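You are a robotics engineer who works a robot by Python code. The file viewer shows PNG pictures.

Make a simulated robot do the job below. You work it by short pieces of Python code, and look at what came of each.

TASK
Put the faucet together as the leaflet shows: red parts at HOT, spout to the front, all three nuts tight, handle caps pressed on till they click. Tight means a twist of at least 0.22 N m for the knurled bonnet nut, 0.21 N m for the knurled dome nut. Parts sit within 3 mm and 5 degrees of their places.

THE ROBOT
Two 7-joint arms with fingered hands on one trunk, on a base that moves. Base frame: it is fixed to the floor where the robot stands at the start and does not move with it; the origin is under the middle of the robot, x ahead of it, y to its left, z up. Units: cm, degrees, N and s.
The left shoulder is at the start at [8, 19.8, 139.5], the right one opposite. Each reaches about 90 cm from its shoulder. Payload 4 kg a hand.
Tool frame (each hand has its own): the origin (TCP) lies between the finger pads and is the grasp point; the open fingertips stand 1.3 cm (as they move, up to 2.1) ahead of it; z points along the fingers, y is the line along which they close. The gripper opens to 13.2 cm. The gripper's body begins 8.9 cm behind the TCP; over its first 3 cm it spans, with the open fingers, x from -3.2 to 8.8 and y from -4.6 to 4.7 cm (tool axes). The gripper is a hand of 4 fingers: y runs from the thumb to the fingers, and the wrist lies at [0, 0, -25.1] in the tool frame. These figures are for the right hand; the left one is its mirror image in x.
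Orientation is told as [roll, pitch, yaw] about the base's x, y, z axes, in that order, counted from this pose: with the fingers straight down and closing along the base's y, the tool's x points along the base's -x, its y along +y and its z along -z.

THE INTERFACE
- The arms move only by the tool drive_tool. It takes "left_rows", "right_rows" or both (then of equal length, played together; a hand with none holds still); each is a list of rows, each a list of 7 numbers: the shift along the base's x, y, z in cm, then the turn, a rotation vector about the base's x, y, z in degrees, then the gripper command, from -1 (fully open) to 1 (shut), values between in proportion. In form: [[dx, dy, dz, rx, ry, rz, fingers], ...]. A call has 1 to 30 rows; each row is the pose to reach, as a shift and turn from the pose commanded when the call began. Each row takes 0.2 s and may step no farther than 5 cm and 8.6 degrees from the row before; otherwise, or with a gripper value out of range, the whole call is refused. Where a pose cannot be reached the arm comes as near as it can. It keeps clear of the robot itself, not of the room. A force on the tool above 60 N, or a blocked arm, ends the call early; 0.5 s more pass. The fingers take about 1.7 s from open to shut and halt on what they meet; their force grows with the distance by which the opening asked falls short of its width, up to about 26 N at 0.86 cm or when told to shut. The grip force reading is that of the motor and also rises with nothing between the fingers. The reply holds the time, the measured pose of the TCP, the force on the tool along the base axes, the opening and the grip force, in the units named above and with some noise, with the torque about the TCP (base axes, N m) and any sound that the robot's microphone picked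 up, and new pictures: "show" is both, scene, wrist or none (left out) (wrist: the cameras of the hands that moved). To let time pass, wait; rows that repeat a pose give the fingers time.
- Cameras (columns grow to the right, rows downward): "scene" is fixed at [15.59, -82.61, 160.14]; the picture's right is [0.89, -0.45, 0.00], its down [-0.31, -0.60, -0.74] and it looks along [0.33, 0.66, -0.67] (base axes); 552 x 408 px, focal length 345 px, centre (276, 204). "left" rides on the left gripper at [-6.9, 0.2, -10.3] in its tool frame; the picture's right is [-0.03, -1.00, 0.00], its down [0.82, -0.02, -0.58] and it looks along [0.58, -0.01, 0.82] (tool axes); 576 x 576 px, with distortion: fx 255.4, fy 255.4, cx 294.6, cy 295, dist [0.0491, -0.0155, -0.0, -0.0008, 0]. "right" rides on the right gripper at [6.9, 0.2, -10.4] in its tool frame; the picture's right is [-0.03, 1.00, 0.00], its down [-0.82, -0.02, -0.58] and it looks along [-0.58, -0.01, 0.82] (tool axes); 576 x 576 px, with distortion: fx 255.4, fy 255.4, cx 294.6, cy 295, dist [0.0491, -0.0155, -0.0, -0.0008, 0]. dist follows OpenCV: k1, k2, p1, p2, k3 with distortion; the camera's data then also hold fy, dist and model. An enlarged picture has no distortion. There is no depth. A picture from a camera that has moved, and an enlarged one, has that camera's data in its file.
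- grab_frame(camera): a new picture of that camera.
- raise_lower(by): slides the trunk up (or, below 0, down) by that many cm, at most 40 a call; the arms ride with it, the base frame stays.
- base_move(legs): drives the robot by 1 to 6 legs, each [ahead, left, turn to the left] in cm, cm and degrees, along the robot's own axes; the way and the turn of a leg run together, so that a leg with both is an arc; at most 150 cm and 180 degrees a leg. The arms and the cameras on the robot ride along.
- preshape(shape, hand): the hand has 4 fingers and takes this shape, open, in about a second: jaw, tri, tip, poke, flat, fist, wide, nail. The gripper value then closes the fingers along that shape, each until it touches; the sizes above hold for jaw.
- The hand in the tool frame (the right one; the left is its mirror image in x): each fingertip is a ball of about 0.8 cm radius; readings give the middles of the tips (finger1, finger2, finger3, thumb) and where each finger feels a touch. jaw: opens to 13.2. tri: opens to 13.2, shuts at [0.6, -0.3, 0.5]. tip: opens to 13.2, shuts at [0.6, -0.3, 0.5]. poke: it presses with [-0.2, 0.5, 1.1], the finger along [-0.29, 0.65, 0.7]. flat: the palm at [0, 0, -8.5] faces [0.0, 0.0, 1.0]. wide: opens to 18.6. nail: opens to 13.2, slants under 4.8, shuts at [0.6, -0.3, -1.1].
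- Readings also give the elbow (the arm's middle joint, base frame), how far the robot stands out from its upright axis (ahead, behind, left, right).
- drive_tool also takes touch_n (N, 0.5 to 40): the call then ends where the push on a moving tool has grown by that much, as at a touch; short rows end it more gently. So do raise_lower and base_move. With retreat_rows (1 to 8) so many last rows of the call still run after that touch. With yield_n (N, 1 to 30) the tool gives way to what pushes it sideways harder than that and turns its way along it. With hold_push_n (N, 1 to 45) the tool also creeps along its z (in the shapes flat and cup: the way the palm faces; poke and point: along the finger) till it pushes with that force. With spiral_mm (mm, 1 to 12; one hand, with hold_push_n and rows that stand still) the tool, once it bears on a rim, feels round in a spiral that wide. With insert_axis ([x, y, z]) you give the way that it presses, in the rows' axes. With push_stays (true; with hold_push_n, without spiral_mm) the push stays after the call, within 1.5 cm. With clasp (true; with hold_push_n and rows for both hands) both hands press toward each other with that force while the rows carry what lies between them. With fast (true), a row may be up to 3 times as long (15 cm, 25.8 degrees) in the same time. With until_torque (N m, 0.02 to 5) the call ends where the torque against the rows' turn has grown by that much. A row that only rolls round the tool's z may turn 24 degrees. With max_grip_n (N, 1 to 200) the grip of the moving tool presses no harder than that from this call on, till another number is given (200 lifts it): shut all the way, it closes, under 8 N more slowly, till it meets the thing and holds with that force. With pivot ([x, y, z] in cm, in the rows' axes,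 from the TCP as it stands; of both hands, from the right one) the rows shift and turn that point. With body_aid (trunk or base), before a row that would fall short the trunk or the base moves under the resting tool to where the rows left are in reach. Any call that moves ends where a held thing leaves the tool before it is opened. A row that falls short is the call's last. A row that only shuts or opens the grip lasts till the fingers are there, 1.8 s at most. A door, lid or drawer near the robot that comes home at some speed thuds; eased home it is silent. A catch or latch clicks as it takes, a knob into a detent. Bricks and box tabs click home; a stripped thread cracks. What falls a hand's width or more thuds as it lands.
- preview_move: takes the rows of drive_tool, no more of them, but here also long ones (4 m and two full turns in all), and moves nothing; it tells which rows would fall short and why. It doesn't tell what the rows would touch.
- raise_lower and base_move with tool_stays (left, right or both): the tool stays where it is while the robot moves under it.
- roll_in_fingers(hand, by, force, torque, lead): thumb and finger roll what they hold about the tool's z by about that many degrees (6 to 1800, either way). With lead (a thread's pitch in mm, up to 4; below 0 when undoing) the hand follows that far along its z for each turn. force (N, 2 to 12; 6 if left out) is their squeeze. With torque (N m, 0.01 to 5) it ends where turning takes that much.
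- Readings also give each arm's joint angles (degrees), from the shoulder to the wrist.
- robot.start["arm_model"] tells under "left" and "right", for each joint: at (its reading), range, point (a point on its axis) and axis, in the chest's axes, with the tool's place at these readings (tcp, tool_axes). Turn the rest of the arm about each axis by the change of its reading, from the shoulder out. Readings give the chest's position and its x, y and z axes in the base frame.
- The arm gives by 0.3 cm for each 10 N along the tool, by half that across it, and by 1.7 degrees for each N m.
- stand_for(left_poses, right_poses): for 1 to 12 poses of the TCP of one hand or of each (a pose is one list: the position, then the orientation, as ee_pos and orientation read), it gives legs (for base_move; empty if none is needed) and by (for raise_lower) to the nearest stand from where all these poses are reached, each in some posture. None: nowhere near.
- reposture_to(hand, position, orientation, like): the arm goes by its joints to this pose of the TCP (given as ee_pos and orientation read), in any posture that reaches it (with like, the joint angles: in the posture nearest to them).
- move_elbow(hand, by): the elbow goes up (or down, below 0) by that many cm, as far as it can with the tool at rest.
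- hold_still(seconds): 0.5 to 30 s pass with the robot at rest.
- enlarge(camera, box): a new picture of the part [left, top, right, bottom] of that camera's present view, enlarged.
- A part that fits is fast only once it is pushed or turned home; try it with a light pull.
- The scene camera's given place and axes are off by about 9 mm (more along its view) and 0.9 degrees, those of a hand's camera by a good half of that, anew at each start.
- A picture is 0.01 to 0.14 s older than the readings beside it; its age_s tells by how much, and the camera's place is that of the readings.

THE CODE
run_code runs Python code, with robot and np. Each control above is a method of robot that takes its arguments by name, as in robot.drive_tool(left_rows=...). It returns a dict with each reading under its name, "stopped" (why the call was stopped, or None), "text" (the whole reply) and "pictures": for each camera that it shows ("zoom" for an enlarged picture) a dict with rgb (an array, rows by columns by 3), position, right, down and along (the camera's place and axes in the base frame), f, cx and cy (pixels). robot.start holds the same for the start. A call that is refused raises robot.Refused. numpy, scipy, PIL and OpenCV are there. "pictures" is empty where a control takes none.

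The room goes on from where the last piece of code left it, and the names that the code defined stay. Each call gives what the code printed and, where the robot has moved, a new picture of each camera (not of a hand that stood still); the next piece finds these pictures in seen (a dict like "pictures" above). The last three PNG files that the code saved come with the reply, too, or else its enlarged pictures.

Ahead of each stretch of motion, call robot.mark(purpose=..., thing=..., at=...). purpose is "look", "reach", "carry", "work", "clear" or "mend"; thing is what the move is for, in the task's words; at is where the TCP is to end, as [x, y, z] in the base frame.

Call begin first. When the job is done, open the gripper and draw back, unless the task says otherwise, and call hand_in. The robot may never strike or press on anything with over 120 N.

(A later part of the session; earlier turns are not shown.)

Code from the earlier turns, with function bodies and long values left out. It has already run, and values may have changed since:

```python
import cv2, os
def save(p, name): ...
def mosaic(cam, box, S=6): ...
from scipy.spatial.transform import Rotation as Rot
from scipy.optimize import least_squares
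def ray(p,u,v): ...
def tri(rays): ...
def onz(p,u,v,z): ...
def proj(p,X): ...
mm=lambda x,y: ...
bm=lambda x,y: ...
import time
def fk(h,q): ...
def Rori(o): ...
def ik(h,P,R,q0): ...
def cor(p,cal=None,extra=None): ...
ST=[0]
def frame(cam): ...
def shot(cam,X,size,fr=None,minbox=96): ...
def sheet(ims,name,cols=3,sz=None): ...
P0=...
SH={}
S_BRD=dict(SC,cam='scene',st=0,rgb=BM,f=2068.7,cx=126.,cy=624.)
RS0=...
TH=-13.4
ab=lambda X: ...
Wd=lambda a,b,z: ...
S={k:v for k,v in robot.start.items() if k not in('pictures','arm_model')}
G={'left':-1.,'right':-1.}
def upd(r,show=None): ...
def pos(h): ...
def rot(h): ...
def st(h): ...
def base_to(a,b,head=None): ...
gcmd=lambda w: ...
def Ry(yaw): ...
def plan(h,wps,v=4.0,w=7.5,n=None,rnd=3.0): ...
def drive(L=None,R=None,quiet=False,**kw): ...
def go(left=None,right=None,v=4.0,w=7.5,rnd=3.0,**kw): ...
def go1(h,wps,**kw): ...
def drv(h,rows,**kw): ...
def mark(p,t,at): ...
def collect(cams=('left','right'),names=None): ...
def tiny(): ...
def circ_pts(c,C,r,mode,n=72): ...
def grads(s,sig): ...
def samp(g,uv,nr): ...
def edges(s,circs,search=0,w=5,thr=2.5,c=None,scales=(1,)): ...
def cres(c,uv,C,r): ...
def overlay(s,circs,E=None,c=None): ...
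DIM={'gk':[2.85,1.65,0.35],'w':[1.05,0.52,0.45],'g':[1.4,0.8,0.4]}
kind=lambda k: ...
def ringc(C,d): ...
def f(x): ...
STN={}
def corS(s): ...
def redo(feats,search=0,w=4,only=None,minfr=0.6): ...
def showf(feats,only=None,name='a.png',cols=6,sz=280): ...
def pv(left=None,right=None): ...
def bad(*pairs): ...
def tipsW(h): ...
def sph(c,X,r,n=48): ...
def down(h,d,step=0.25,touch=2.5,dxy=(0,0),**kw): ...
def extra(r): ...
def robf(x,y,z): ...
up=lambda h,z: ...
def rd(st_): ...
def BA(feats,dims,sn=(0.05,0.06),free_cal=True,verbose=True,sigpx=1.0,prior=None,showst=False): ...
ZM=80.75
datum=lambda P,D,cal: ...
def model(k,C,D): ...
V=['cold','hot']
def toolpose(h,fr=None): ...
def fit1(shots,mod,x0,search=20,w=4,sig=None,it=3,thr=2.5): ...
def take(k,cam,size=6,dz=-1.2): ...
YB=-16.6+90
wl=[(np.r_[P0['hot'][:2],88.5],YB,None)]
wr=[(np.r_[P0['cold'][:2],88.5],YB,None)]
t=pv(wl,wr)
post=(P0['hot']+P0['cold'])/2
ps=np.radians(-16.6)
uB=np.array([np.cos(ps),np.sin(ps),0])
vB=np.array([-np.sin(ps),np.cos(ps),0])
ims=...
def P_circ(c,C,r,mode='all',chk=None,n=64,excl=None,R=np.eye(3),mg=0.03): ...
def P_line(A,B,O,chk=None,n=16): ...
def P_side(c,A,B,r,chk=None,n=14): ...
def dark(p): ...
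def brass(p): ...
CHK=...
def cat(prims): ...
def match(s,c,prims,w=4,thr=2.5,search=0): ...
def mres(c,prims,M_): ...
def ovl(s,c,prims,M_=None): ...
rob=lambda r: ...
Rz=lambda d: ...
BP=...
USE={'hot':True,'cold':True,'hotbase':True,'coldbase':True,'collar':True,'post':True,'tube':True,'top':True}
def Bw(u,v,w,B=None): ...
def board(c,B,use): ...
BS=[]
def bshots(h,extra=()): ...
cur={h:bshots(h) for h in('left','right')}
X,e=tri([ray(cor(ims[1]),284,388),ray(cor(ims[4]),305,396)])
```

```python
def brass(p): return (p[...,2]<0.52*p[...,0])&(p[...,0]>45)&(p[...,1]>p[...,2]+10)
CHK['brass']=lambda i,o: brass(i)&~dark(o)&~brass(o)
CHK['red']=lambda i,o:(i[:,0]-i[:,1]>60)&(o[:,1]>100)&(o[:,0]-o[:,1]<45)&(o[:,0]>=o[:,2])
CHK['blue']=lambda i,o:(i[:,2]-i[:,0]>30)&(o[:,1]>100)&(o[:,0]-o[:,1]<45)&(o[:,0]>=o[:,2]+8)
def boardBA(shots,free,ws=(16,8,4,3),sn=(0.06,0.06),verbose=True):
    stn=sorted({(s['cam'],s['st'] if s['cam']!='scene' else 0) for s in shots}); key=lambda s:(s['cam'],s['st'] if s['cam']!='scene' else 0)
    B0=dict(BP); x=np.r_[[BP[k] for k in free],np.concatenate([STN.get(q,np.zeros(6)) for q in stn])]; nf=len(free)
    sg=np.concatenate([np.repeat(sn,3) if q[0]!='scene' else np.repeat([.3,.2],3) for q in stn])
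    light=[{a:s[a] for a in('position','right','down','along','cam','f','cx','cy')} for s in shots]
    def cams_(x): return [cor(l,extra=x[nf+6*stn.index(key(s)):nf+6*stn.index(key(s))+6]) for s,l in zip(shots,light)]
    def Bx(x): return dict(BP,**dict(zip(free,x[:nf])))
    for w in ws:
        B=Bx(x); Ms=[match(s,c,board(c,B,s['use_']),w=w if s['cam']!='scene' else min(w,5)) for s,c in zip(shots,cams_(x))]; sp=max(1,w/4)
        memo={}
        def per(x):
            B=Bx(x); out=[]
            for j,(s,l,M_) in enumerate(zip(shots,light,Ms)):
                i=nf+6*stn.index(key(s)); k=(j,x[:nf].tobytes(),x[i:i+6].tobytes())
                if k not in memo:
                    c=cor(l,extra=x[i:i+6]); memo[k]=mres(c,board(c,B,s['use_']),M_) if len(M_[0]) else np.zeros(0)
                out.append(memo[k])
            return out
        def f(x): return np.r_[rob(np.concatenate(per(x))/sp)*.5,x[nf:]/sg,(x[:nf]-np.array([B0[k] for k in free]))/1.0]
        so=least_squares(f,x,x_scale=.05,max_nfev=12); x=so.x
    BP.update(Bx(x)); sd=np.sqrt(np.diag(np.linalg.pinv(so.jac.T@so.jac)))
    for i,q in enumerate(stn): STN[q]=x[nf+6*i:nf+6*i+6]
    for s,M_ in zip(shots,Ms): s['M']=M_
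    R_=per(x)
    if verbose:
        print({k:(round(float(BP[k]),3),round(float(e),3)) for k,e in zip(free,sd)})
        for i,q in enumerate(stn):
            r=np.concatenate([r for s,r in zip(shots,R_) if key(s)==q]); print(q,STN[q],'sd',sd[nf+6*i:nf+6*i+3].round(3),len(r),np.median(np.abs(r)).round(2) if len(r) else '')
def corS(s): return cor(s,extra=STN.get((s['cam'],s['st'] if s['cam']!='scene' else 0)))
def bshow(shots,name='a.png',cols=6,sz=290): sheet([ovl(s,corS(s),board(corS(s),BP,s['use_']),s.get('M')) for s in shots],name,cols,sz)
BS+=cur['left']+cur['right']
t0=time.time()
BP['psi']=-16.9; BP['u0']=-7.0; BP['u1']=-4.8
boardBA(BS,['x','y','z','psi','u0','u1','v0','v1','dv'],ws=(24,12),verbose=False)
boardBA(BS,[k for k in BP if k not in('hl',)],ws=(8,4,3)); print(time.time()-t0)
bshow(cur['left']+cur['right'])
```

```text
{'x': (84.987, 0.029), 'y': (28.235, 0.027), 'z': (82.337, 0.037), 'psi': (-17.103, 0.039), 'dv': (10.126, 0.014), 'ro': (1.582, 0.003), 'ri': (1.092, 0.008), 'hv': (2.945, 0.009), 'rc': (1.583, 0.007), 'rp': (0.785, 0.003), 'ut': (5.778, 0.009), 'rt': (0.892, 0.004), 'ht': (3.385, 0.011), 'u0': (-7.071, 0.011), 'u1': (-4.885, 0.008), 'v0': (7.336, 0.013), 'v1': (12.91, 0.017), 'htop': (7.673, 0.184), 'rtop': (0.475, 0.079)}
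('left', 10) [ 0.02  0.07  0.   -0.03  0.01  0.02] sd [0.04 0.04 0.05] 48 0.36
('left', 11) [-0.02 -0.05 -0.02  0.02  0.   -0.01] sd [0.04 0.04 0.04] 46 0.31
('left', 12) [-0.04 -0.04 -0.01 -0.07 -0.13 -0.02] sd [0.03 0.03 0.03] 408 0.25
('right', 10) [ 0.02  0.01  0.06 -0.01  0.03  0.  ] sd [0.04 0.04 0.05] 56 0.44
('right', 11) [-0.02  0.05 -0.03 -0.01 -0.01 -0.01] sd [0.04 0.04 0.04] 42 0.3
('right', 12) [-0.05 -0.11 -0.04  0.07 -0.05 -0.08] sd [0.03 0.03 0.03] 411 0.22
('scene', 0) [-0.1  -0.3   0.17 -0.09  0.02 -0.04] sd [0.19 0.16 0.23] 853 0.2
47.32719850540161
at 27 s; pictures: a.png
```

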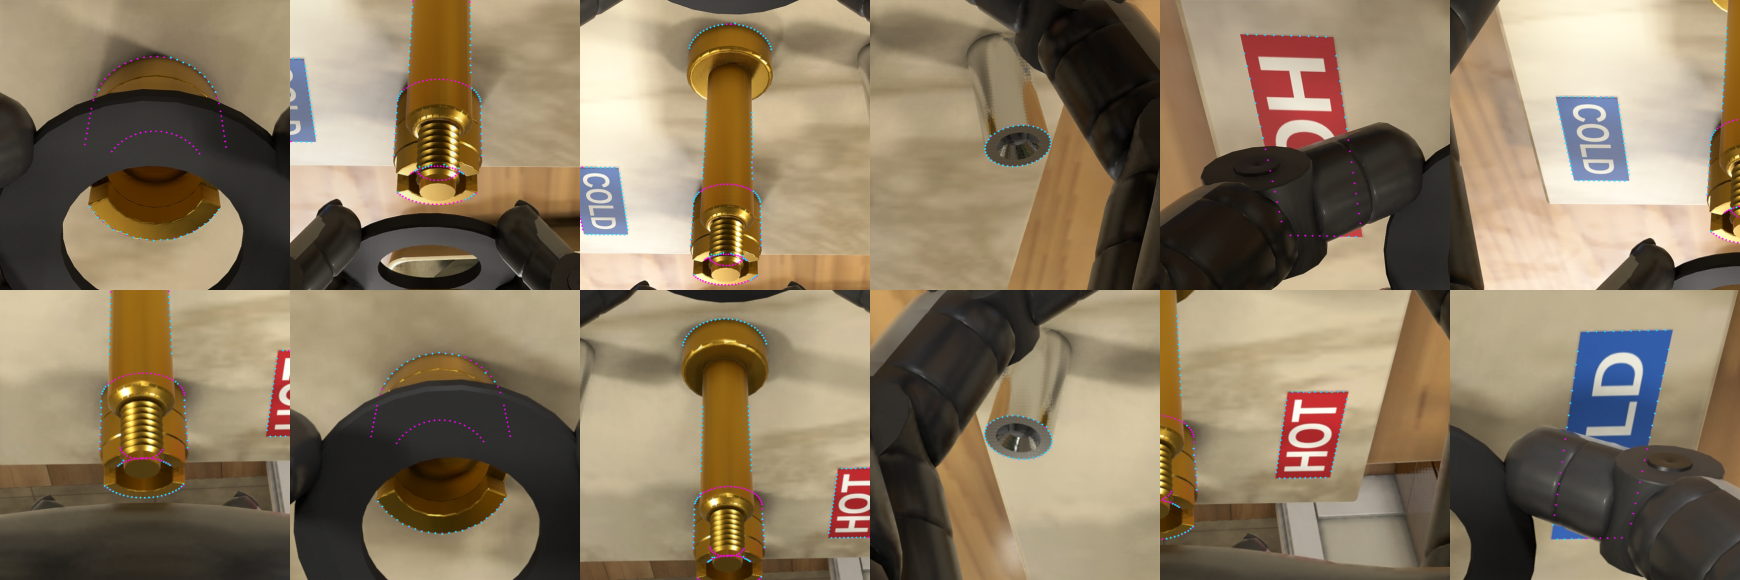

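```python
BP['htop']=8.19; BP['rtop']=.3; USE['top']=False
for s in BS: s['use_']['top']=False
def fitp(shots,mod,x0,sig,ws=(8,4,3),search=0,thr=2.5,show=None,cs_=None,sz=None):
    x=np.array(x0,float); x00=x.copy(); sig=np.array(sig,float); cs_=cs_ or [corS(s) for s in shots]
    for i,w in enumerate(ws):
        Ms=[match(s,c,mod(c,x),w=w,thr=thr,search=search if i==0 else 0) for s,c in zip(shots,cs_)]
        res=lambda x: np.concatenate([mres(c,mod(c,x),M_) for c,M_ in zip(cs_,Ms)])
        so=least_squares(lambda x: np.r_[rob(res(x)/max(1,w/4))*.5,(x-x00)/sig],x,x_scale=np.minimum(sig,1)*.1+1e-6,max_nfev=25); x=so.x
    sd=np.sqrt(np.diag(np.linalg.pinv(so.jac.T@so.jac))); r=res(x)
    fitp.ims=[ovl(s,c,mod(c,x),M_) for s,c,M_ in zip(shots,cs_,Ms)]
    if show: sheet(fitp.ims,show,3,sz)
    return x,sd,(len(r),round(float(np.median(np.abs(r))),2) if len(r) else None)
Rt=lambda x: Rot.from_rotvec([x[0],x[1],0],degrees=True).as_matrix()
def m_gasket(c,x):
    R=Rt(x[3:5]); C=np.array(x[:3]); B=C-R[:,2]*DIM['gk'][2]; ro,ri=DIM['gk'][:2]
    return [P_circ(c,C,ro,'far','dark',R=R),P_circ(c,B,ro,'near','dark',R=R),P_circ(c,C,ri,'near','dark_in',R=R),P_circ(c,B,ri,'far','dark_in',R=R)]
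def locate(h,use=None,extra=(),ws=(10,5,3),show=None,sn=(0.08,0.07)):
    """register this hand's present view to the board"""
    sh=bshots(h,extra); u=dict(USE,**(use or {})); q=(h,ST[0])
    x=np.zeros(6); sg=np.repeat(sn,3)
    for w in ws:
        cs_=[cor(s,extra=x) for s in sh]; PR=board(cs_[0],BP,u); Ms=[match(s,c,PR,w=w) for s,c in zip(sh,cs_)]
        light=[{a:s[a] for a in('position','right','down','along','cam','f','cx','cy')} for s in sh]
        res=lambda x: np.concatenate([mres(cor(l,extra=x),PR,M_) for l,M_ in zip(light,Ms)])
        so=least_squares(lambda x: np.r_[rob(res(x)/max(1,w/4))*.5,x/sg],x,x_scale=.02,max_nfev=15); x=so.x
    STN[q]=x; r=res(x); sd=np.sqrt(np.diag(np.linalg.pinv(so.jac.T@so.jac)))
    for s,M_ in zip(sh,Ms): s['M']=M_; s['use_']=u
    print('locate',h,x,'sd',sd[:3].round(3),len(r),np.median(np.abs(r)).round(2) if len(r) else None)
    if show: bshow(sh,show)
    locate.sh=sh; return sh
GK={}; ims=[]
for h,v in(('left',1),('right',-1)):
    s=shot(h,pos(h)-[0,0,.5],7.5)
    x,sd,q=fitp([s],m_gasket,np.r_[pos(h)-[0,0,.45],0,0],[.5,.5,.3,2,2],search=20); ims+=fitp.ims
    T=Bw(0,v*BP['dv'],0); GK[h]=x; print(h,x,sd,q,'need',T[:2]-x[:2],'rel tcp',x[:3]-pos(h))
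sheet(ims,'a.png')
```

```text
left [87.98 38.06 88.06  0.77 -0.28] [0.01 0.02 0.03 0.3  0.33] (102, 0.27) need [-0.02 -0.15] rel tcp [-0.17  0.06 -0.31]
right [81.87 18.73 88.07 -0.47  0.34] [0.01 0.01 0.03 0.35 0.4 ] (105, 0.44) need [ 0.14 -0.17] rel tcp [-0.26  0.18 -0.47]
at 27 s; pictures: a.png
```

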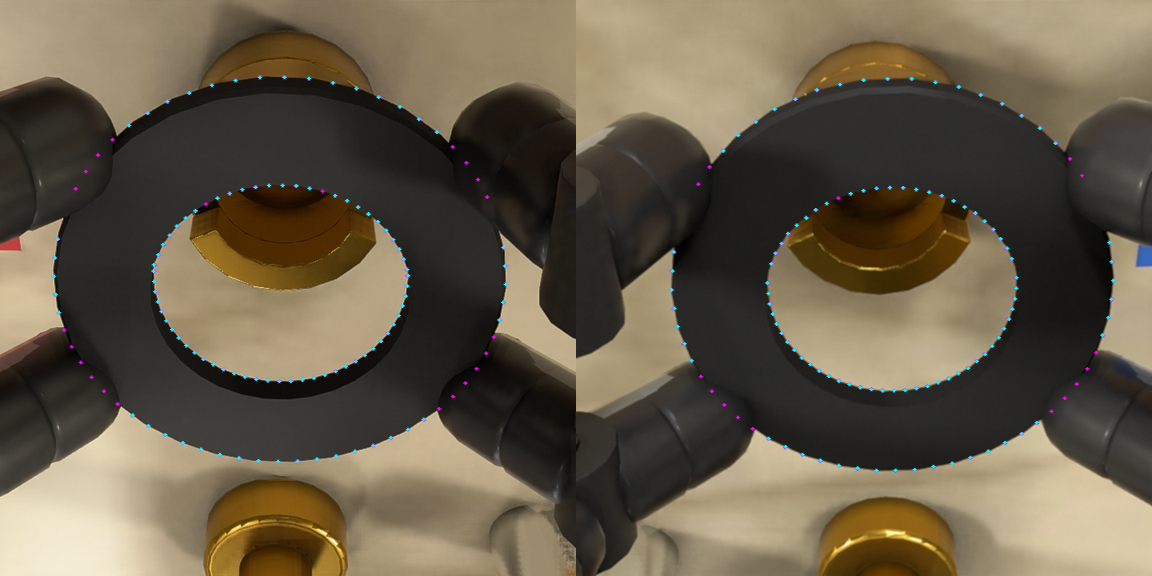

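```python
def rel(h,d,n=None,rv=(0,0,0),g=None,v=1.0):
    d=np.array(d,float); n=n or max(2,int(np.ceil(np.linalg.norm(d)/v))+1); g=G[h] if g is None else g
    u=np.arange(1,n+1)/n; u=u*u*(3-2*u)*.5+u*.5
    return np.c_[np.outer(u,d),np.outer(u,rv),G[h]+(g-G[h])*u]
d={h:np.r_[Bw(0,v*BP['dv'],0)[:2]-GK[h][:2],85.95-GK[h][2]] for h,v in(('left',1),('right',-1))}
r=drive(rel('left',d['left'],4),rel('right',d['right'],4))
ims=[]
for h,v in(('left',1),('right',-1)):
    locate(h); s=shot(h,pos(h)-[0,0,.5],7.5)
    x,sd,q=fitp([s],m_gasket,GK[h]+np.r_[d[h],0,0],[.5,.5,.3,2,2],search=20); ims+=fitp.ims
    T=Bw(0,v*BP['dv'],0); GK[h]=x; print(h,x,sd,q,'need',T[:2]-x[:2],'rel tcp',x[:3]-pos(h))
sheet(ims,'a.png')
```

```text
left t 28.7 pos [88.19 37.83 86.28] ab [77.02 57.24] ori [-0.3, -0.1, 73.4] F [0.4, -0.2, -0.2] T [-0.01, -0.01, 0.01] open 4.26 grip 7.5
right t 28.7 pos [82.29 18.35 86.49] ab [75.8  36.92] ori [0.1, 0.2, 73.4] F [-0.1, -0.3, 0.8] T [0.02, -0.02, -0.03] open 4.45 grip 7.4
  > left_touch: [[-1.43, 2.28, 0.4], [1.64, 2.51, 0.55], [1.47, -2.52, 0.47], [-1.46, -2.39, 0.49]]
  > right_touch: [[1.46, 2.52, 0.42], [-1.6, 2.41, 0.53], [-1.55, -2.29, 0.38], [1.6, -2.33, 0.44]]
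locate left [ 0.05 -0.21 -0.03  0.02 -0.06 -0.01] sd [0.01 0.01 0.01] 369 0.19
left [88.02 37.76 85.95  0.91 -0.33] [0.01 0.02 0.03 0.32 0.33] (98, 0.26) need [-0.05  0.16] rel tcp [-0.17 -0.07 -0.33]
locate right [ 0.12 -0.03  0.02  0.03 -0.11 -0.04] sd [0.01 0.01 0.01] 349 0.28
right [82.1  18.44 86.05 -0.43  0.25] [0.01 0.01 0.03 0.35 0.4 ] (92, 0.39) need [-0.09  0.12] rel tcp [-0.19  0.09 -0.44]
at 29 s; pictures: scene, right, left, a.png
```

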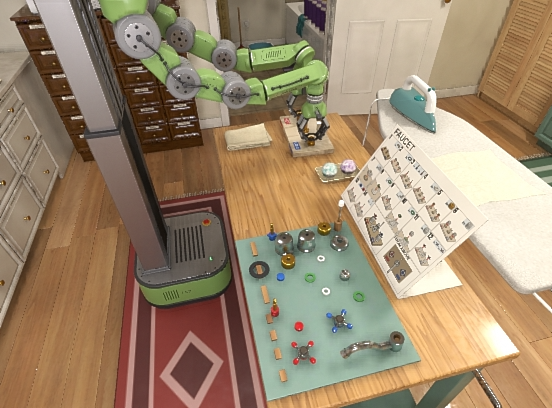

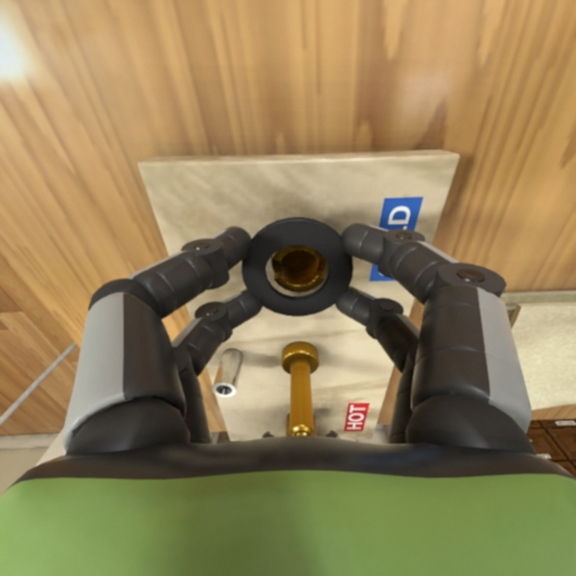

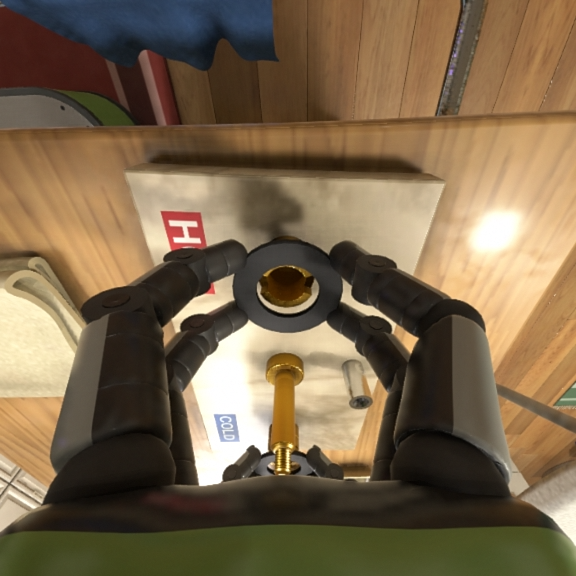

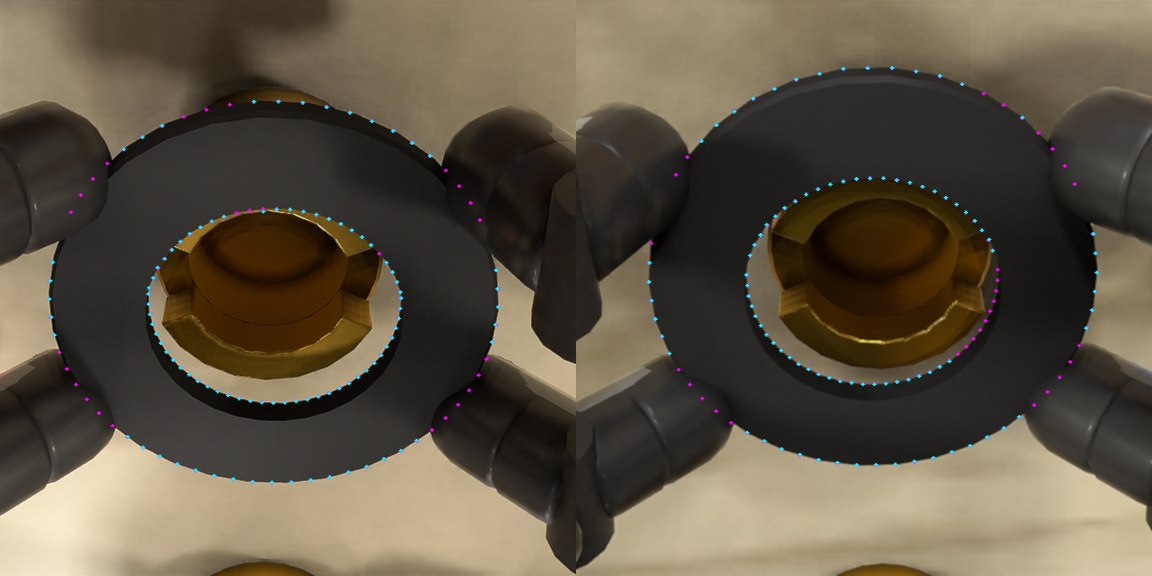

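```python
def insert(h,dxy,dz,step=.25,touch=3,pre=2,**kw):
    n=int(np.ceil(dz/step)); rows=[[dxy[0],dxy[1],-0.05*(i+1),0,0,0,G[h]] for i in range(pre)]+[[dxy[0],dxy[1],-0.05*pre-(dz-.05*pre)*(i+1)/n,0,0,0,G[h]] for i in range(n)]
    return drv(h,rows,touch_n=touch,**kw)
def gk_meas(h,T):
    locate(h); s=shot(h,pos(h)-[0,0,.5],7.5)
    x,sd,q=fitp([s],m_gasket,np.r_[pos(h)+[-.17,0,-.4],0,0],[.5,.5,.3,2,2],search=20)
    GK[h]=x; print(h,x,q,'need',T[:2]-x[:2],'rel tcp',x[:3]-pos(h)); return T[:2]-x[:2]
h='right'; T=Bw(0,-BP['dv'],0)
mark('carry','black gasket on COLD',np.r_[T[:2],83.9])
r=insert(h,T[:2]-GK[h][:2],pos(h)[2]-83.95)
gk_meas(h,T); sheet(fitp.ims,'a.png')
```

```text
right t 31.8 pos [82.2  18.54 83.82] ab [75.67 37.08] ori [0.1, 0.2, 73.4] F [-0.6, 0.3, -0.3] T [0.0, 0.05, -0.02] open 4.45 grip 8.6
  > left_touch: [[-1.55, 2.27, 0.53], [1.62, 2.51, 0.51], [1.51, -2.52, 0.49], [-1.47, -2.39, 0.42]]
  > right_touch: [[1.51, 2.57, 0.49], [-1.61, 2.4, 0.49], [-1.48, -2.36, 0.38], [1.61, -2.42, 0.41]]
locate right [ 0.07 -0.01  0.04  0.   -0.05 -0.07] sd [0.01 0.01 0.01] 212 0.31
right [81.98 18.59 83.5  -1.12  0.28] (37, 0.44) need [ 0.03 -0.03] rel tcp [-0.22  0.05 -0.32]
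at 32 s; pictures: scene, right, a.png
```

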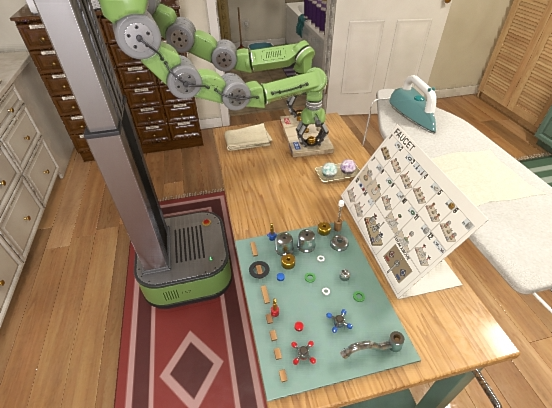

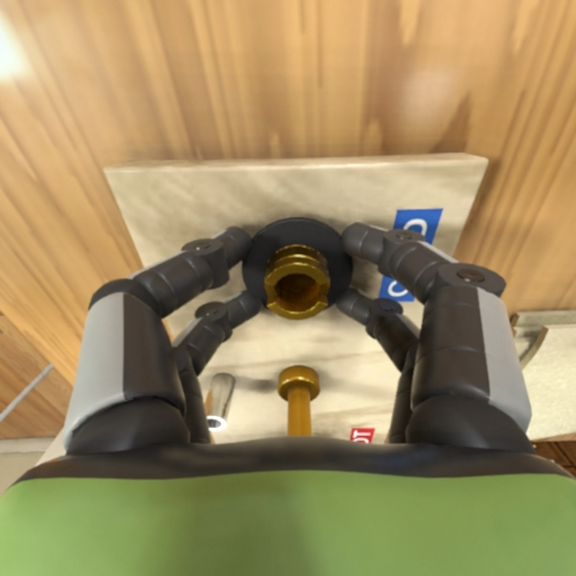

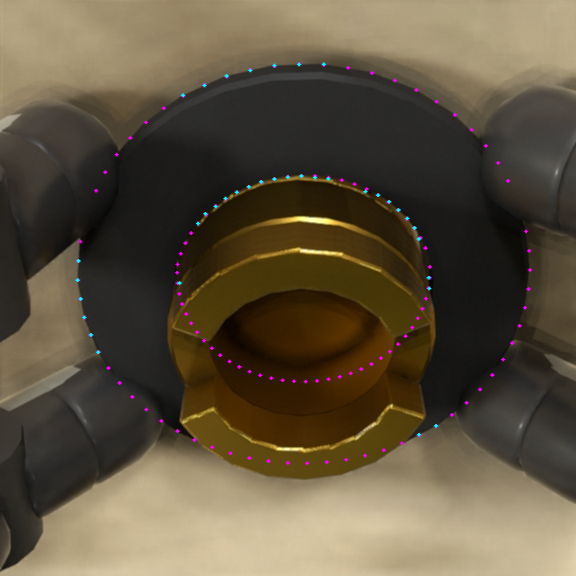

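```python
h='left'; T=Bw(0,BP['dv'],0); need=gk_meas(h,T)
mark('carry','black gasket on HOT',np.r_[T[:2],83.9])
r=insert(h,need,pos(h)[2]-83.92)
gk_meas(h,T); tiny()
```

```text
locate left [ 0.01 -0.    0.07 -0.03  0.05  0.04] sd [0.01 0.02 0.03] 138 0.44
left [87.95 37.53 85.98  0.58 -0.44] (97, 0.27) need [0.01 0.38] rel tcp [-0.25 -0.3  -0.3 ]
STOPPED: stopped in row 6 (left hand): the force on the tool changed by as much as was asked; the commanded pose now lies on the row's line, as far along as the tool got
left t 33.4 pos [88.18 38.12 85.91] ab [76.95 57.52] ori [-0.3, -0.1, 73.4] F [0.5, -1.8, -0.4] T [0.02, -0.03, -0.02] open 4.24 grip 7.6
  > left_touch: [[-1.51, 2.27, 0.54], [1.66, 2.39, 0.48], [1.46, -2.48, 0.5], [-1.48, -2.4, 0.55]]
  > right_touch: [[1.51, 2.52, 0.47], [-1.62, 2.4, 0.42], [-1.46, -2.31, 0.38], [1.48, -2.38, 0.42]]
locate left [ 0.01 -0.13  0.09 -0.03 -0.04  0.01] sd [0.01 0.01 0.01] 245 0.23
left [87.97 38.06 85.55  0.84 -0.39] (75, 0.31) need [-0.01 -0.14] rel tcp [-0.21 -0.06 -0.36]
at 33 s; pictures: scene, left, t.png
```

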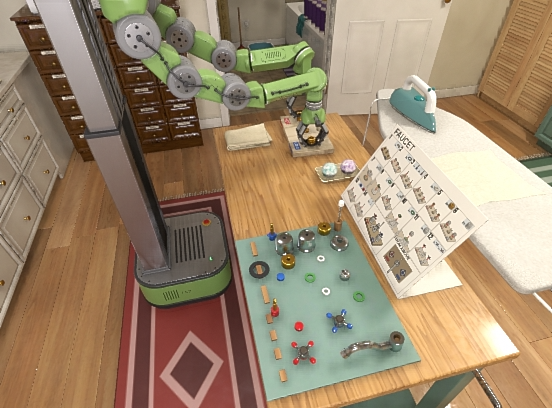

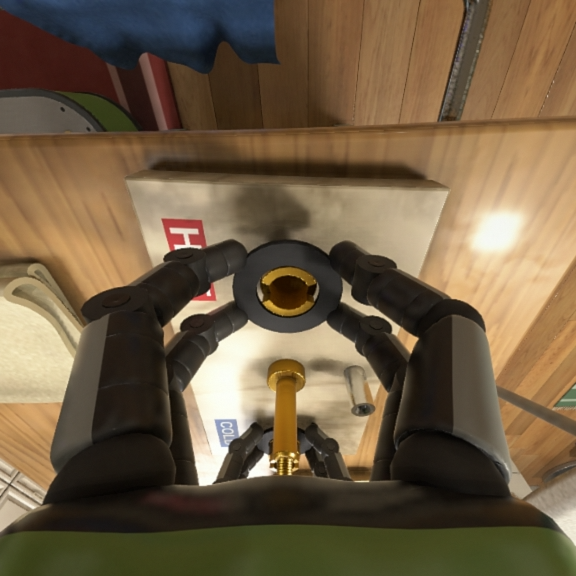

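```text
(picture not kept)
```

```python
LASTX={'left':np.array([0.02,-0.14,0.03,0,-.05,0]),'right':np.array([0.05,-0.04,0.0,0.03,-.07,-.05])}
def locate(h,use=None,extra=(),ws=(8,4,3),show=None,sn=(0.1,0.07),minn=120):
    sh=bshots(h,extra); u=dict(USE,**(use or {})); q=(h,ST[0]); sg=np.repeat(sn,3)
    light=[{a:s[a] for a in('position','right','down','along','cam','f','cx','cy')} for s in sh]
    PR=board(cor(sh[0]),BP,u); best=None
    for x in (LASTX[h]*.7,LASTX[h]+[0,-.12,0,0,0,0],LASTX[h]+[0,.16,0,0,0,0],LASTX[h]+[.14,0,0,0,0,0],LASTX[h]+[-.14,0,0,0,0,0]):
        for w in (14,)+tuple(ws):
            Ms=[match(s,cor(l,extra=x),PR,w=w) for s,l in zip(sh,light)]
            res=lambda x: np.concatenate([mres(cor(l,extra=x),PR,M_) for l,M_ in zip(light,Ms)])
            so=least_squares(lambda x: np.r_[rob(res(x)/max(1,w/4))*.5,x/sg],x,x_scale=.02,max_nfev=10); x=so.x
        r=res(x); sc=(np.abs(r)<1).sum()
        if best is not None and np.abs(x-best[1])[:3].max()<0.02 and sc>minn: 
            if sc>best[0]: best=(sc,x,r,Ms,so)
            break
        if best is None or sc>best[0]: best=(sc,x,r,Ms,so)
    sc,x,r,Ms,so=best; STN[q]=x; sd=np.sqrt(np.diag(np.linalg.pinv(so.jac.T@so.jac)))
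    for s,M_ in zip(sh,Ms): s['M']=M_; s['use_']=u
    print('locate',h,x,'sd',sd[:3].round(3),'good',sc,'of',len(r),np.median(np.abs(r)).round(2) if len(r) else None)
    locate.sh=sh; locate.ok=sc>=minn
    if locate.ok: LASTX[h]=.5*LASTX[h]+.5*x
    if show: bshow(sh,show)
    return sh
h='left'; need=gk_meas(h,T)
assert locate.ok and np.linalg.norm(need)<.2
r=insert(h,need,pos(h)[2]-83.92)
gk_meas(h,T); tiny()
```

```text
locate left [ 0.01 -0.13  0.09 -0.03 -0.04  0.01] sd [0.01 0.01 0.01] good 225 of 248 0.22
left [87.97 38.06 85.55  0.83 -0.39] (75, 0.3) need [-0.01 -0.14] rel tcp [-0.21 -0.06 -0.36]
left t 35.9 pos [88.25 38.07 84.01] ab [77.02 57.49] ori [-0.3, -0.1, 73.4] F [-0.7, -1.5, -0.5] T [0.0, 0.02, 0.01] open 4.24 grip 8.2
  > left_touch: [[-1.49, 2.31, 0.44], [1.74, 2.53, 0.45], [1.45, -2.41, 0.44], [-1.47, -2.38, 0.45]]
  > right_touch: [[1.52, 2.45, 0.57], [-1.61, 2.41, 0.42], [-1.44, -2.32, 0.44], [1.57, -2.32, 0.43]]
locate left [-0.01 -0.05  0.03 -0.02 -0.04  0.01] sd [0.01 0.01 0.01] good 178 of 204 0.24
left [87.92 38.01 83.64  0.57 -0.56] (30, 0.25) need [ 0.04 -0.1 ] rel tcp [-0.33 -0.06 -0.37]
at 36 s; pictures: scene, left, t.png
```

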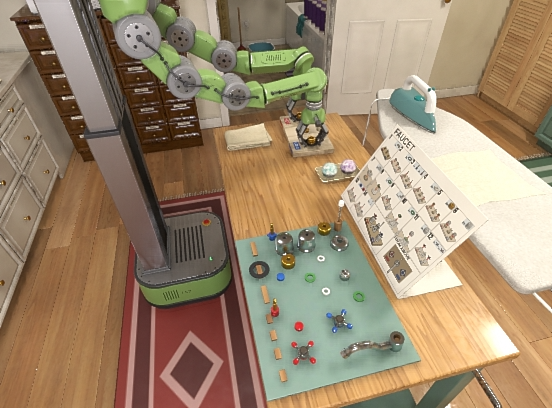

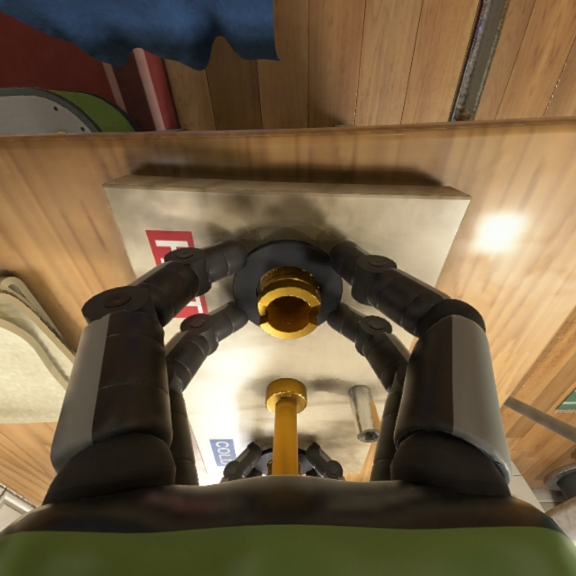

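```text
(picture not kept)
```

```python
mark('clear','black gaskets',robf(48,-8,95))
g=gcmd(6.2)
r=drive([[0,0,0,0,0,0,g]]*2,[[0,0,0.1,0,0,0,g]]*2,quiet=True)
YT=TH+90
wl=[(up('left',90),None,None),(robf(48,21,95),YT,None)]; wr=[(up('right',90),None,None),(robf(48,-8,95),YT,None)]
t=pv(wl,wr); print(t); assert 'short' not in t
r=go(wl,wr)
def sview(X=None,size=22): return shot('scene',Bw(0,0,3) if X is None else X,size)
sheet([sview(),shot('right',Bw(0,-10.1,1),9)],'a.png')
```

```text
every row is in reach
left t 40.2 pos [74.24 52.33 94.85] ab [60.09 68.11] ori [0.3, 0.0, 76.6] F [0.2, -0.2, 1.1] T [0.01, 0.01, 0.03] open 6.14 grip 0.0
right t 40.2 pos [67.91 24.25 94.93] ab [60.44 39.33] ori [-0.1, -0.3, 76.4] F [-0.3, -0.5, -0.5] T [-0.02, -0.02, -0.01] open 6.15 grip 0.1
at 40 s; pictures: scene, right, left, a.png
```

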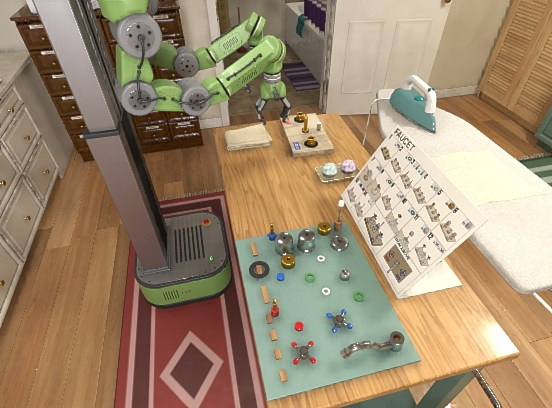

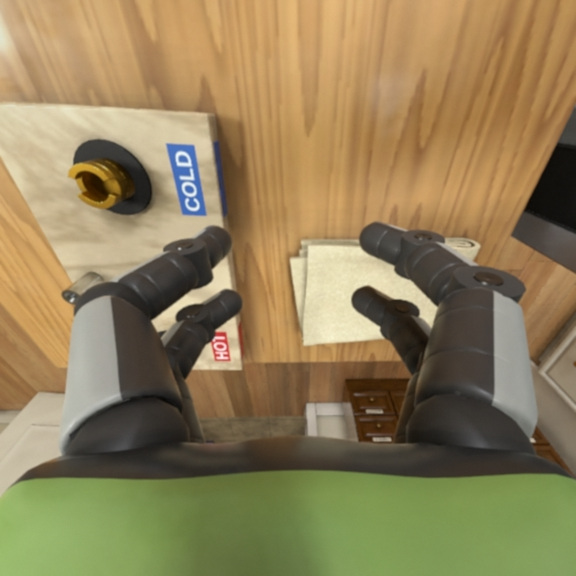

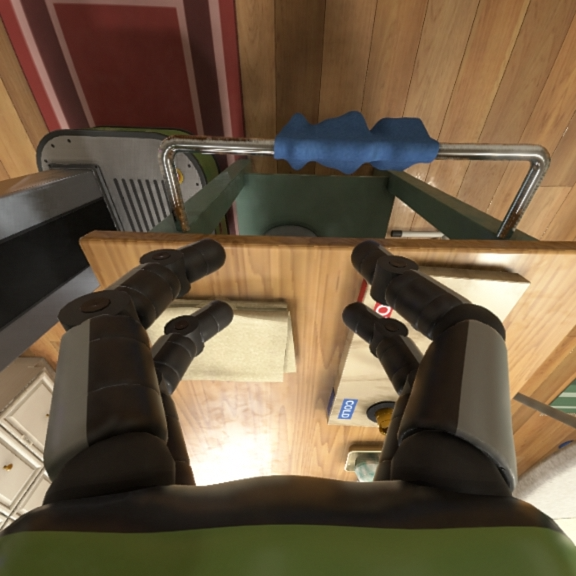

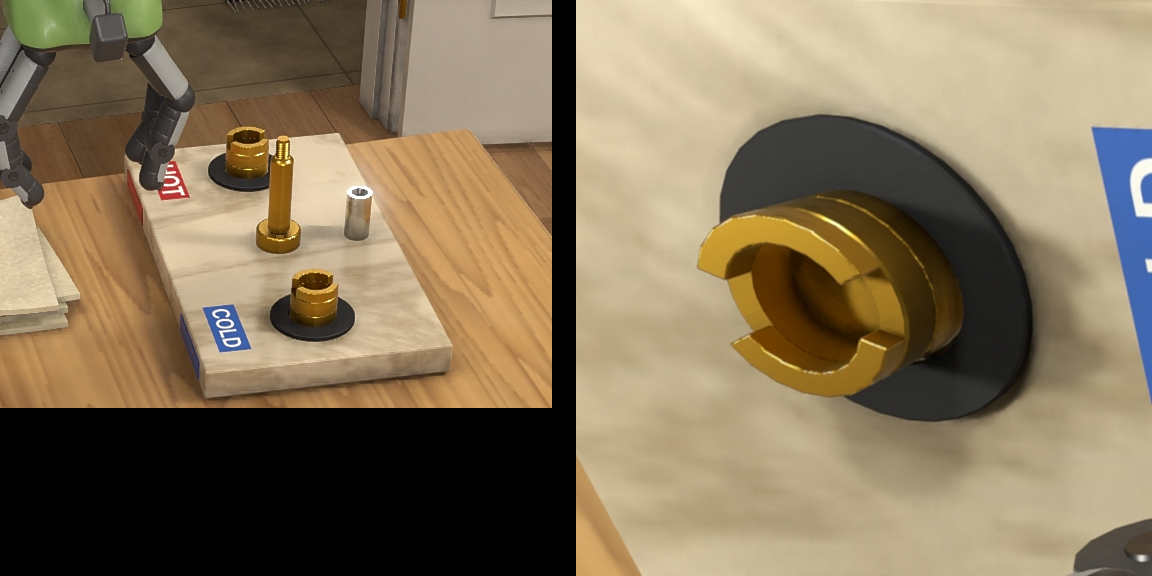

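```python
USE['hotbase']=USE['coldbase']=False
s=shot('right',Bw(0,-10.1,1),9); locate('right',minn=60); c=corS(s)
toB=lambda X: Rz(-BP['psi'])@(np.asarray(X)-Bw(0,0,0))
print([ (toB(onz(c,u,v,BP['z']+BP['hv']))-[0,-BP['dv'],0])[:2].round(2).tolist() for u,v in [(122,266),(149,279),(296,275),(273,285),(155,345),(178,327),(284,346),(308,343)]])
x,sd,q=fitp([s],lambda c,x:m_gasket(c,x)[:2],np.r_[Bw(0,-BP['dv'],.34),0,0],[.3,.3,.3,.01,.01]); print(toB(x[:3]),sd,q)
mark('reach','third gasket and red cartridge',np.r_[P0['gk2'][:2],95])
r=upd(robot.preshape(shape='tri',hand='left')); G['left']=-1.; print(S['left_fingertips'],S['left_opening'])
r=base_to(0.5,-18); st('left'); st('right')
P0['rc']=Wd(43.8,-32.2,80.75)
RC=[shot('right',P0['rc']+[0,0,3],8),shot('left',P0['rc']+[0,0,3],8),shot('scene',P0['rc']+[0,0,3],8)]
sheet(RC,'a.png')
```

```text
locate right [ 0.09  0.08  0.06 -0.02 -0.12  0.07] sd [0.02 0.03 0.02] good 160 of 174 0.34
[[1.41, -0.69], [1.03, -0.49], [-1.63, -0.65], [-1.16, -0.47], [1.43, 0.67], [0.87, 0.33], [-0.96, 0.61], [-1.42, 0.53]]
[ -0.04 -10.07   0.38] [0.05 0.01 0.07 0.01 0.01] (32, 0.19)
[[-1.79, 7.25, 0.64], [1.81, 7.32, 0.52], [1.82, -7.26, 0.62], [-1.88, -7.17, 0.6]] 12.44
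base [  0.51 -18.67] -13.3 chest [-3.87, -18.79, 132.26]
left t 44.9 pos [47.25 -9.81 94.91] ab [48.24  1.41] ori [0.3, -0.1, 76.4] F [-0.2, 0.4, -0.7] T [0.03, -0.01, 0.03] open 13.17 grip 0.0
right t 44.9 pos [ 40.7  -37.74  94.89] ab [ 48.34 -27.28] ori [-0.2, -0.3, 76.1] F [0.1, 0.1, -0.9] T [0.01, -0.01, -0.02] open 6.15 grip 0.1
at 45 s; pictures: scene, right, left, a.png
```

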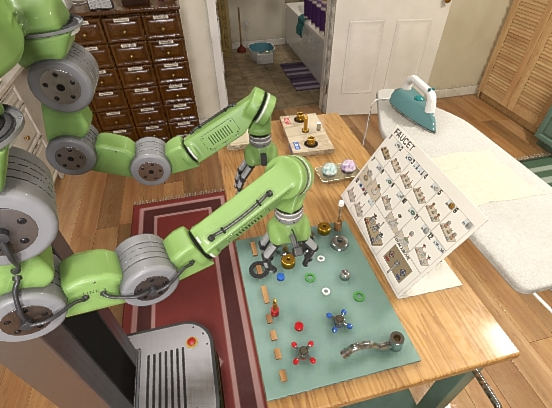

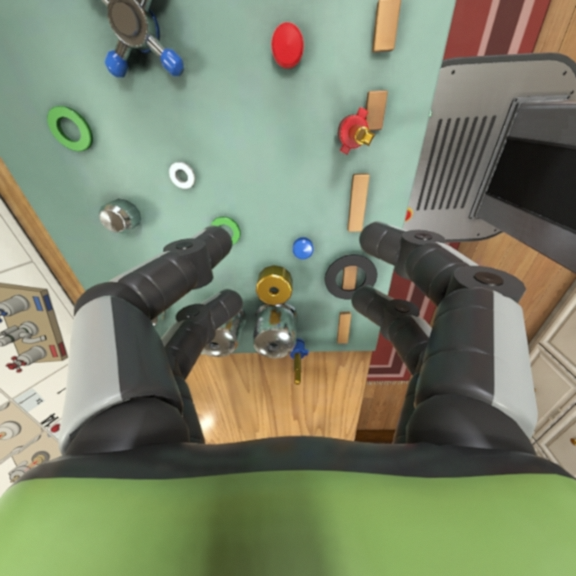

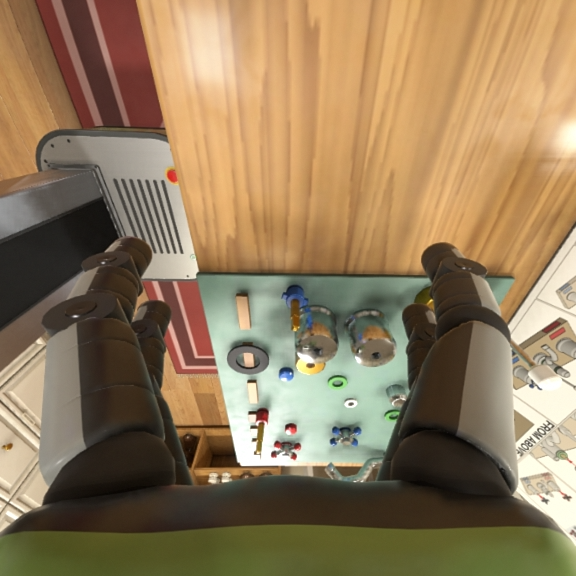

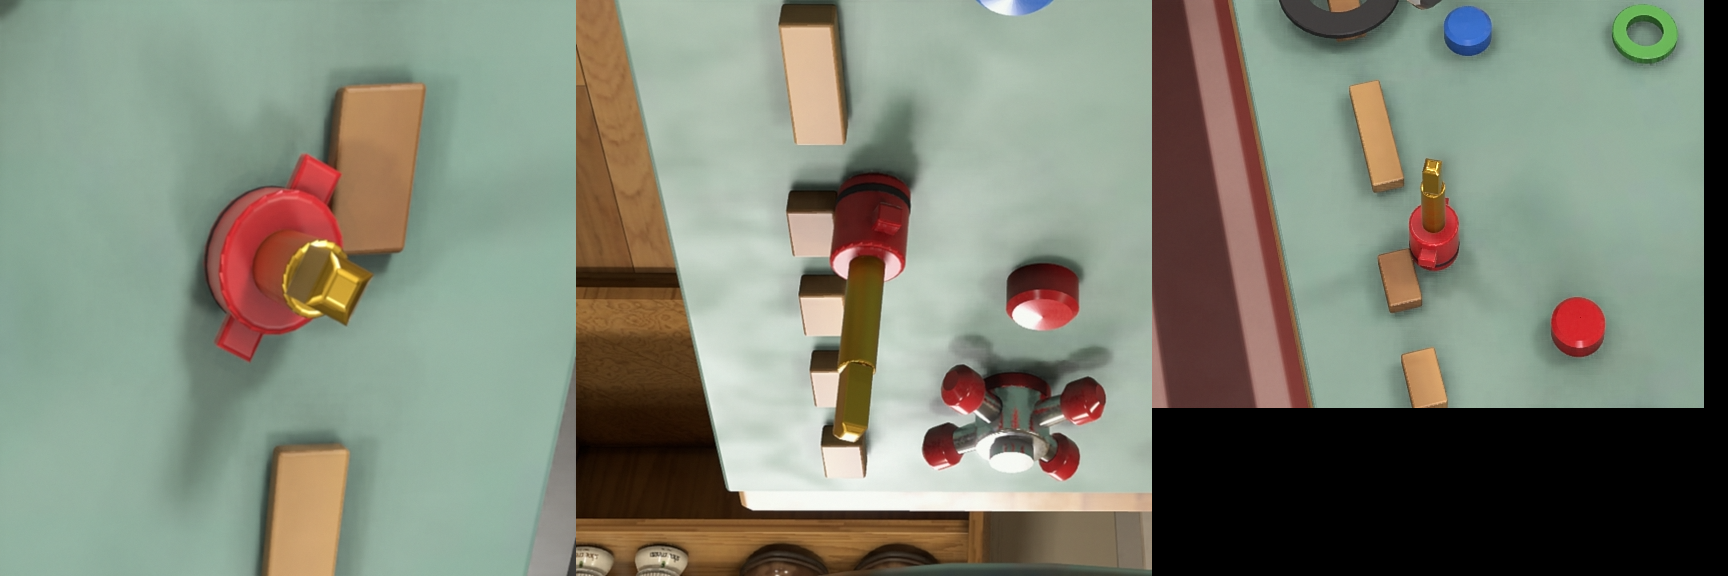

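```python
c0,c1=cor(RC[0]),cor(RC[1])
for k,a,b in(('top',(342,292),(273,432)),('round',(316,278),(281,363)),('body',(282,260),(292,262))):
    X,e=tri([ray(c0,*a),ray(c1,*b)]); print(k,X,X[2]-ZM,e[0].round(2))
CD=dict(rb=1.03,hb=2.3,rs=.46,hs=5.2,ht=6.55,sq=.32,lw=.29,lr=1.58,hl=1.85)
redp=lambda p:(p[:,0]>1.6*p[:,1])&(p[:,2]>0.75*p[:,1])&(p[:,0]>50)
bluep=lambda p:(p[:,2]>1.45*p[:,0])&(p[:,2]>1.15*p[:,1])&(p[:,2]>50)
CHK['R']=lambda i,o: redp(i)&~redp(o); CHK['B']=lambda i,o: bluep(i)&~bluep(o)
stemp=lambda p:(p[:,2]<0.55*p[:,1])&(p[:,1]>0.5*p[:,0])&(p[:,0]>35)
CHK['stem']=lambda i,o: stemp(i)&~stemp(o)
def cart(c,x,D,col,upper=True):
    """x: bottom centre(3), tilt(2), lug yaw"""
    R=Rt(x[3:5])@Rz(x[5]); o=np.array(x[:3]); W=lambda u,v,w:o+R@np.array([u,v,w],float)
    P=P_side(c,W(0,0,.55),W(0,0,D['hb']-.15),D['rb'],col,10)+[P_circ(c,W(0,0,D['hb']),D['rb'],'far',col,R=R)]+P_side(c,W(0,0,D['hb']+.1),W(0,0,D['hs']-.15),D['rs'],'stem')
    for sg in(1,-1):
        to=R.T@(c['position']-W(sg*D['lr'],0,D['hl']))
        z=D['hl'] if to[0]*sg<0 else D['hl']-.55
        P.append(P_line(W(sg*D['lr'],-D['lw'],z),W(sg*D['lr'],D['lw'],z),R[:,0]*sg,col,8))
        for s2 in(1,-1):
            z=D['hl'] if to[1]*s2<0 else D['hl']-.55
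            P.append(P_line(W(sg*(D['rb']+.1),s2*D['lw'],z),W(sg*D['lr'],s2*D['lw'],z),R[:,1]*s2,col,6))
    if upper:
        to=R.T@(c['position']-W(0,0,D['hs']))
        for a,b in((1,1),(1,-1),(-1,1),(-1,-1)):
            p=list(P_line(W(a*D['sq'],b*D['sq'],D['hs']+.3),W(a*D['sq'],b*D['sq'],D['ht']-.25),R@np.array([a,b,0.]),'stem',8))
            p[3]=p[3]&((a*to[0]>D['sq'])!=(b*to[1]>D['sq'])); P.append(tuple(p))
    return P
X=tri([ray(c0,282,260),ray(c1,292,262)])[0]
a,b=onz(c0,322,163,ZM+1.85),onz(c0,233,353,ZM+1.85); yaw=np.degrees(np.arctan2(*(b-a)[1::-1])); print(yaw,np.linalg.norm(b-a)/2)
keys=['rb','hb','rs','sq','lw','lr','hl']
RS0['rc']['st']=0
mod=lambda c,x: cart(c,np.r_[x[0],x[1],ZM,0,0,x[2]],dict(CD,**dict(zip(keys,x[3:]))),'R')
x,sd,q=fitp(RC+[RS0['rc']],mod,np.r_[X[:2],yaw,[CD[k] for k in keys]],[.3,.3,5]+[.2]*7,ws=(12,8,5,4)); print(x,sd,q)
sheet(fitp.ims,'a.png',4,430)
```

```text
top [ 35.03 -41.68  87.17] 6.418640122046085 0.01
round [ 35.04 -41.72  85.48] 4.728800984465835 0.0
body [ 35.04 -41.77  82.77] 2.0216516796763386 0.0
51.86790472643035 1.4812803793720126
[ 35.05 -41.72  51.69   1.02   2.14   0.49   0.34   0.3    1.48   1.81] [0.01 0.   0.33 0.01 0.04 0.01 0.01 0.01 0.01 0.02] (322, 0.49)
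at 45 s; pictures: a.png
```

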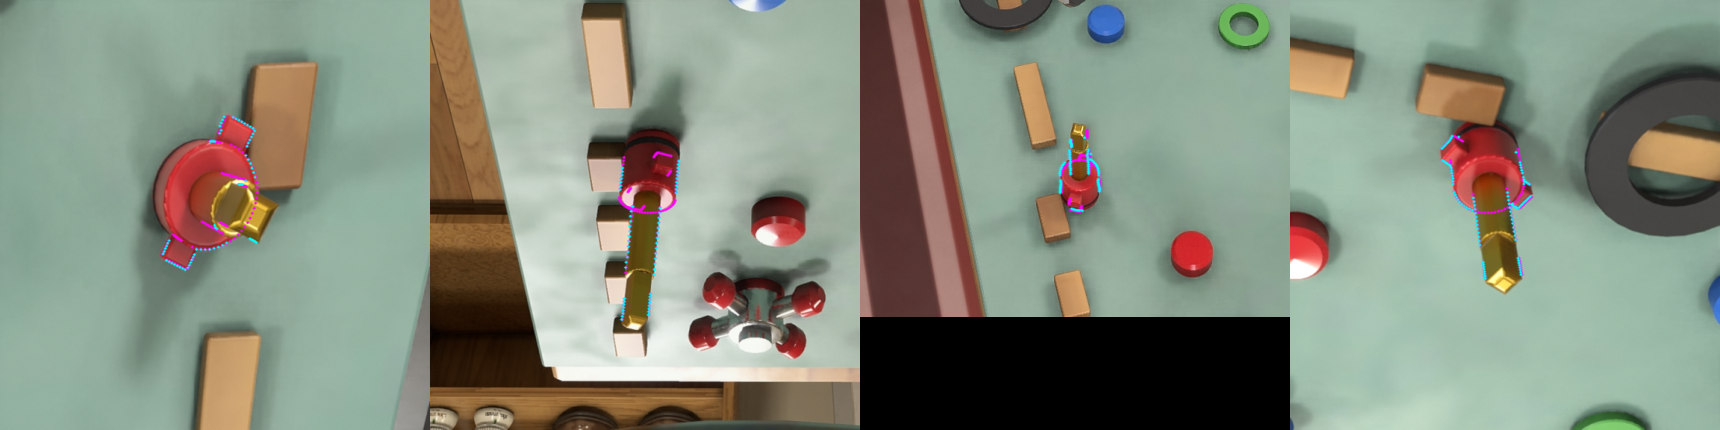

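```python
CD.update(dict(zip(keys,x[3:]))); CD.update(hb=2.05,hs=4.73,ht=6.42); P0['rc']=np.r_[x[:2],ZM]; YRC=x[2]
h='right'; C=P0['gk2'][:2]
w_=[(np.r_[C,88],TH+105,gcmd(5.8)),(np.r_[C,83.3],TH+105,None)]
t=pv(right=w_); print(t); assert 'short' not in t
mark('reach','third black gasket',np.r_[C,82.25])
r=go(right=w_,v=3)
s=shot(h,np.r_[C,81.7],8); x,sd,q=fitp([s],m_gasket,np.r_[C,81.78,0,0],[.5,.5,.3,.01,.01],search=20)
p,R=toolpose(h); print(x,q,'off',x[:3]-p, x[:3]-pos(h)); sheet(fitp.ims,'a.png',1,350)
```

```text
every row is in reach
right t 47.5 pos [ 37.03 -27.99  83.4 ] ab [ 42.51 -18.65] ori [0.1, -0.1, 91.8] F [-0.5, -0.1, -0.1] T [0.03, 0.01, 0.02] open 5.92 grip 0.1
[ 37.03 -28.01  81.74  -0.     0.  ] (38, 0.15) off [-0.02 -0.13 -1.58] [ 0.   -0.02 -1.66]
at 47 s; pictures: scene, right, a.png
```

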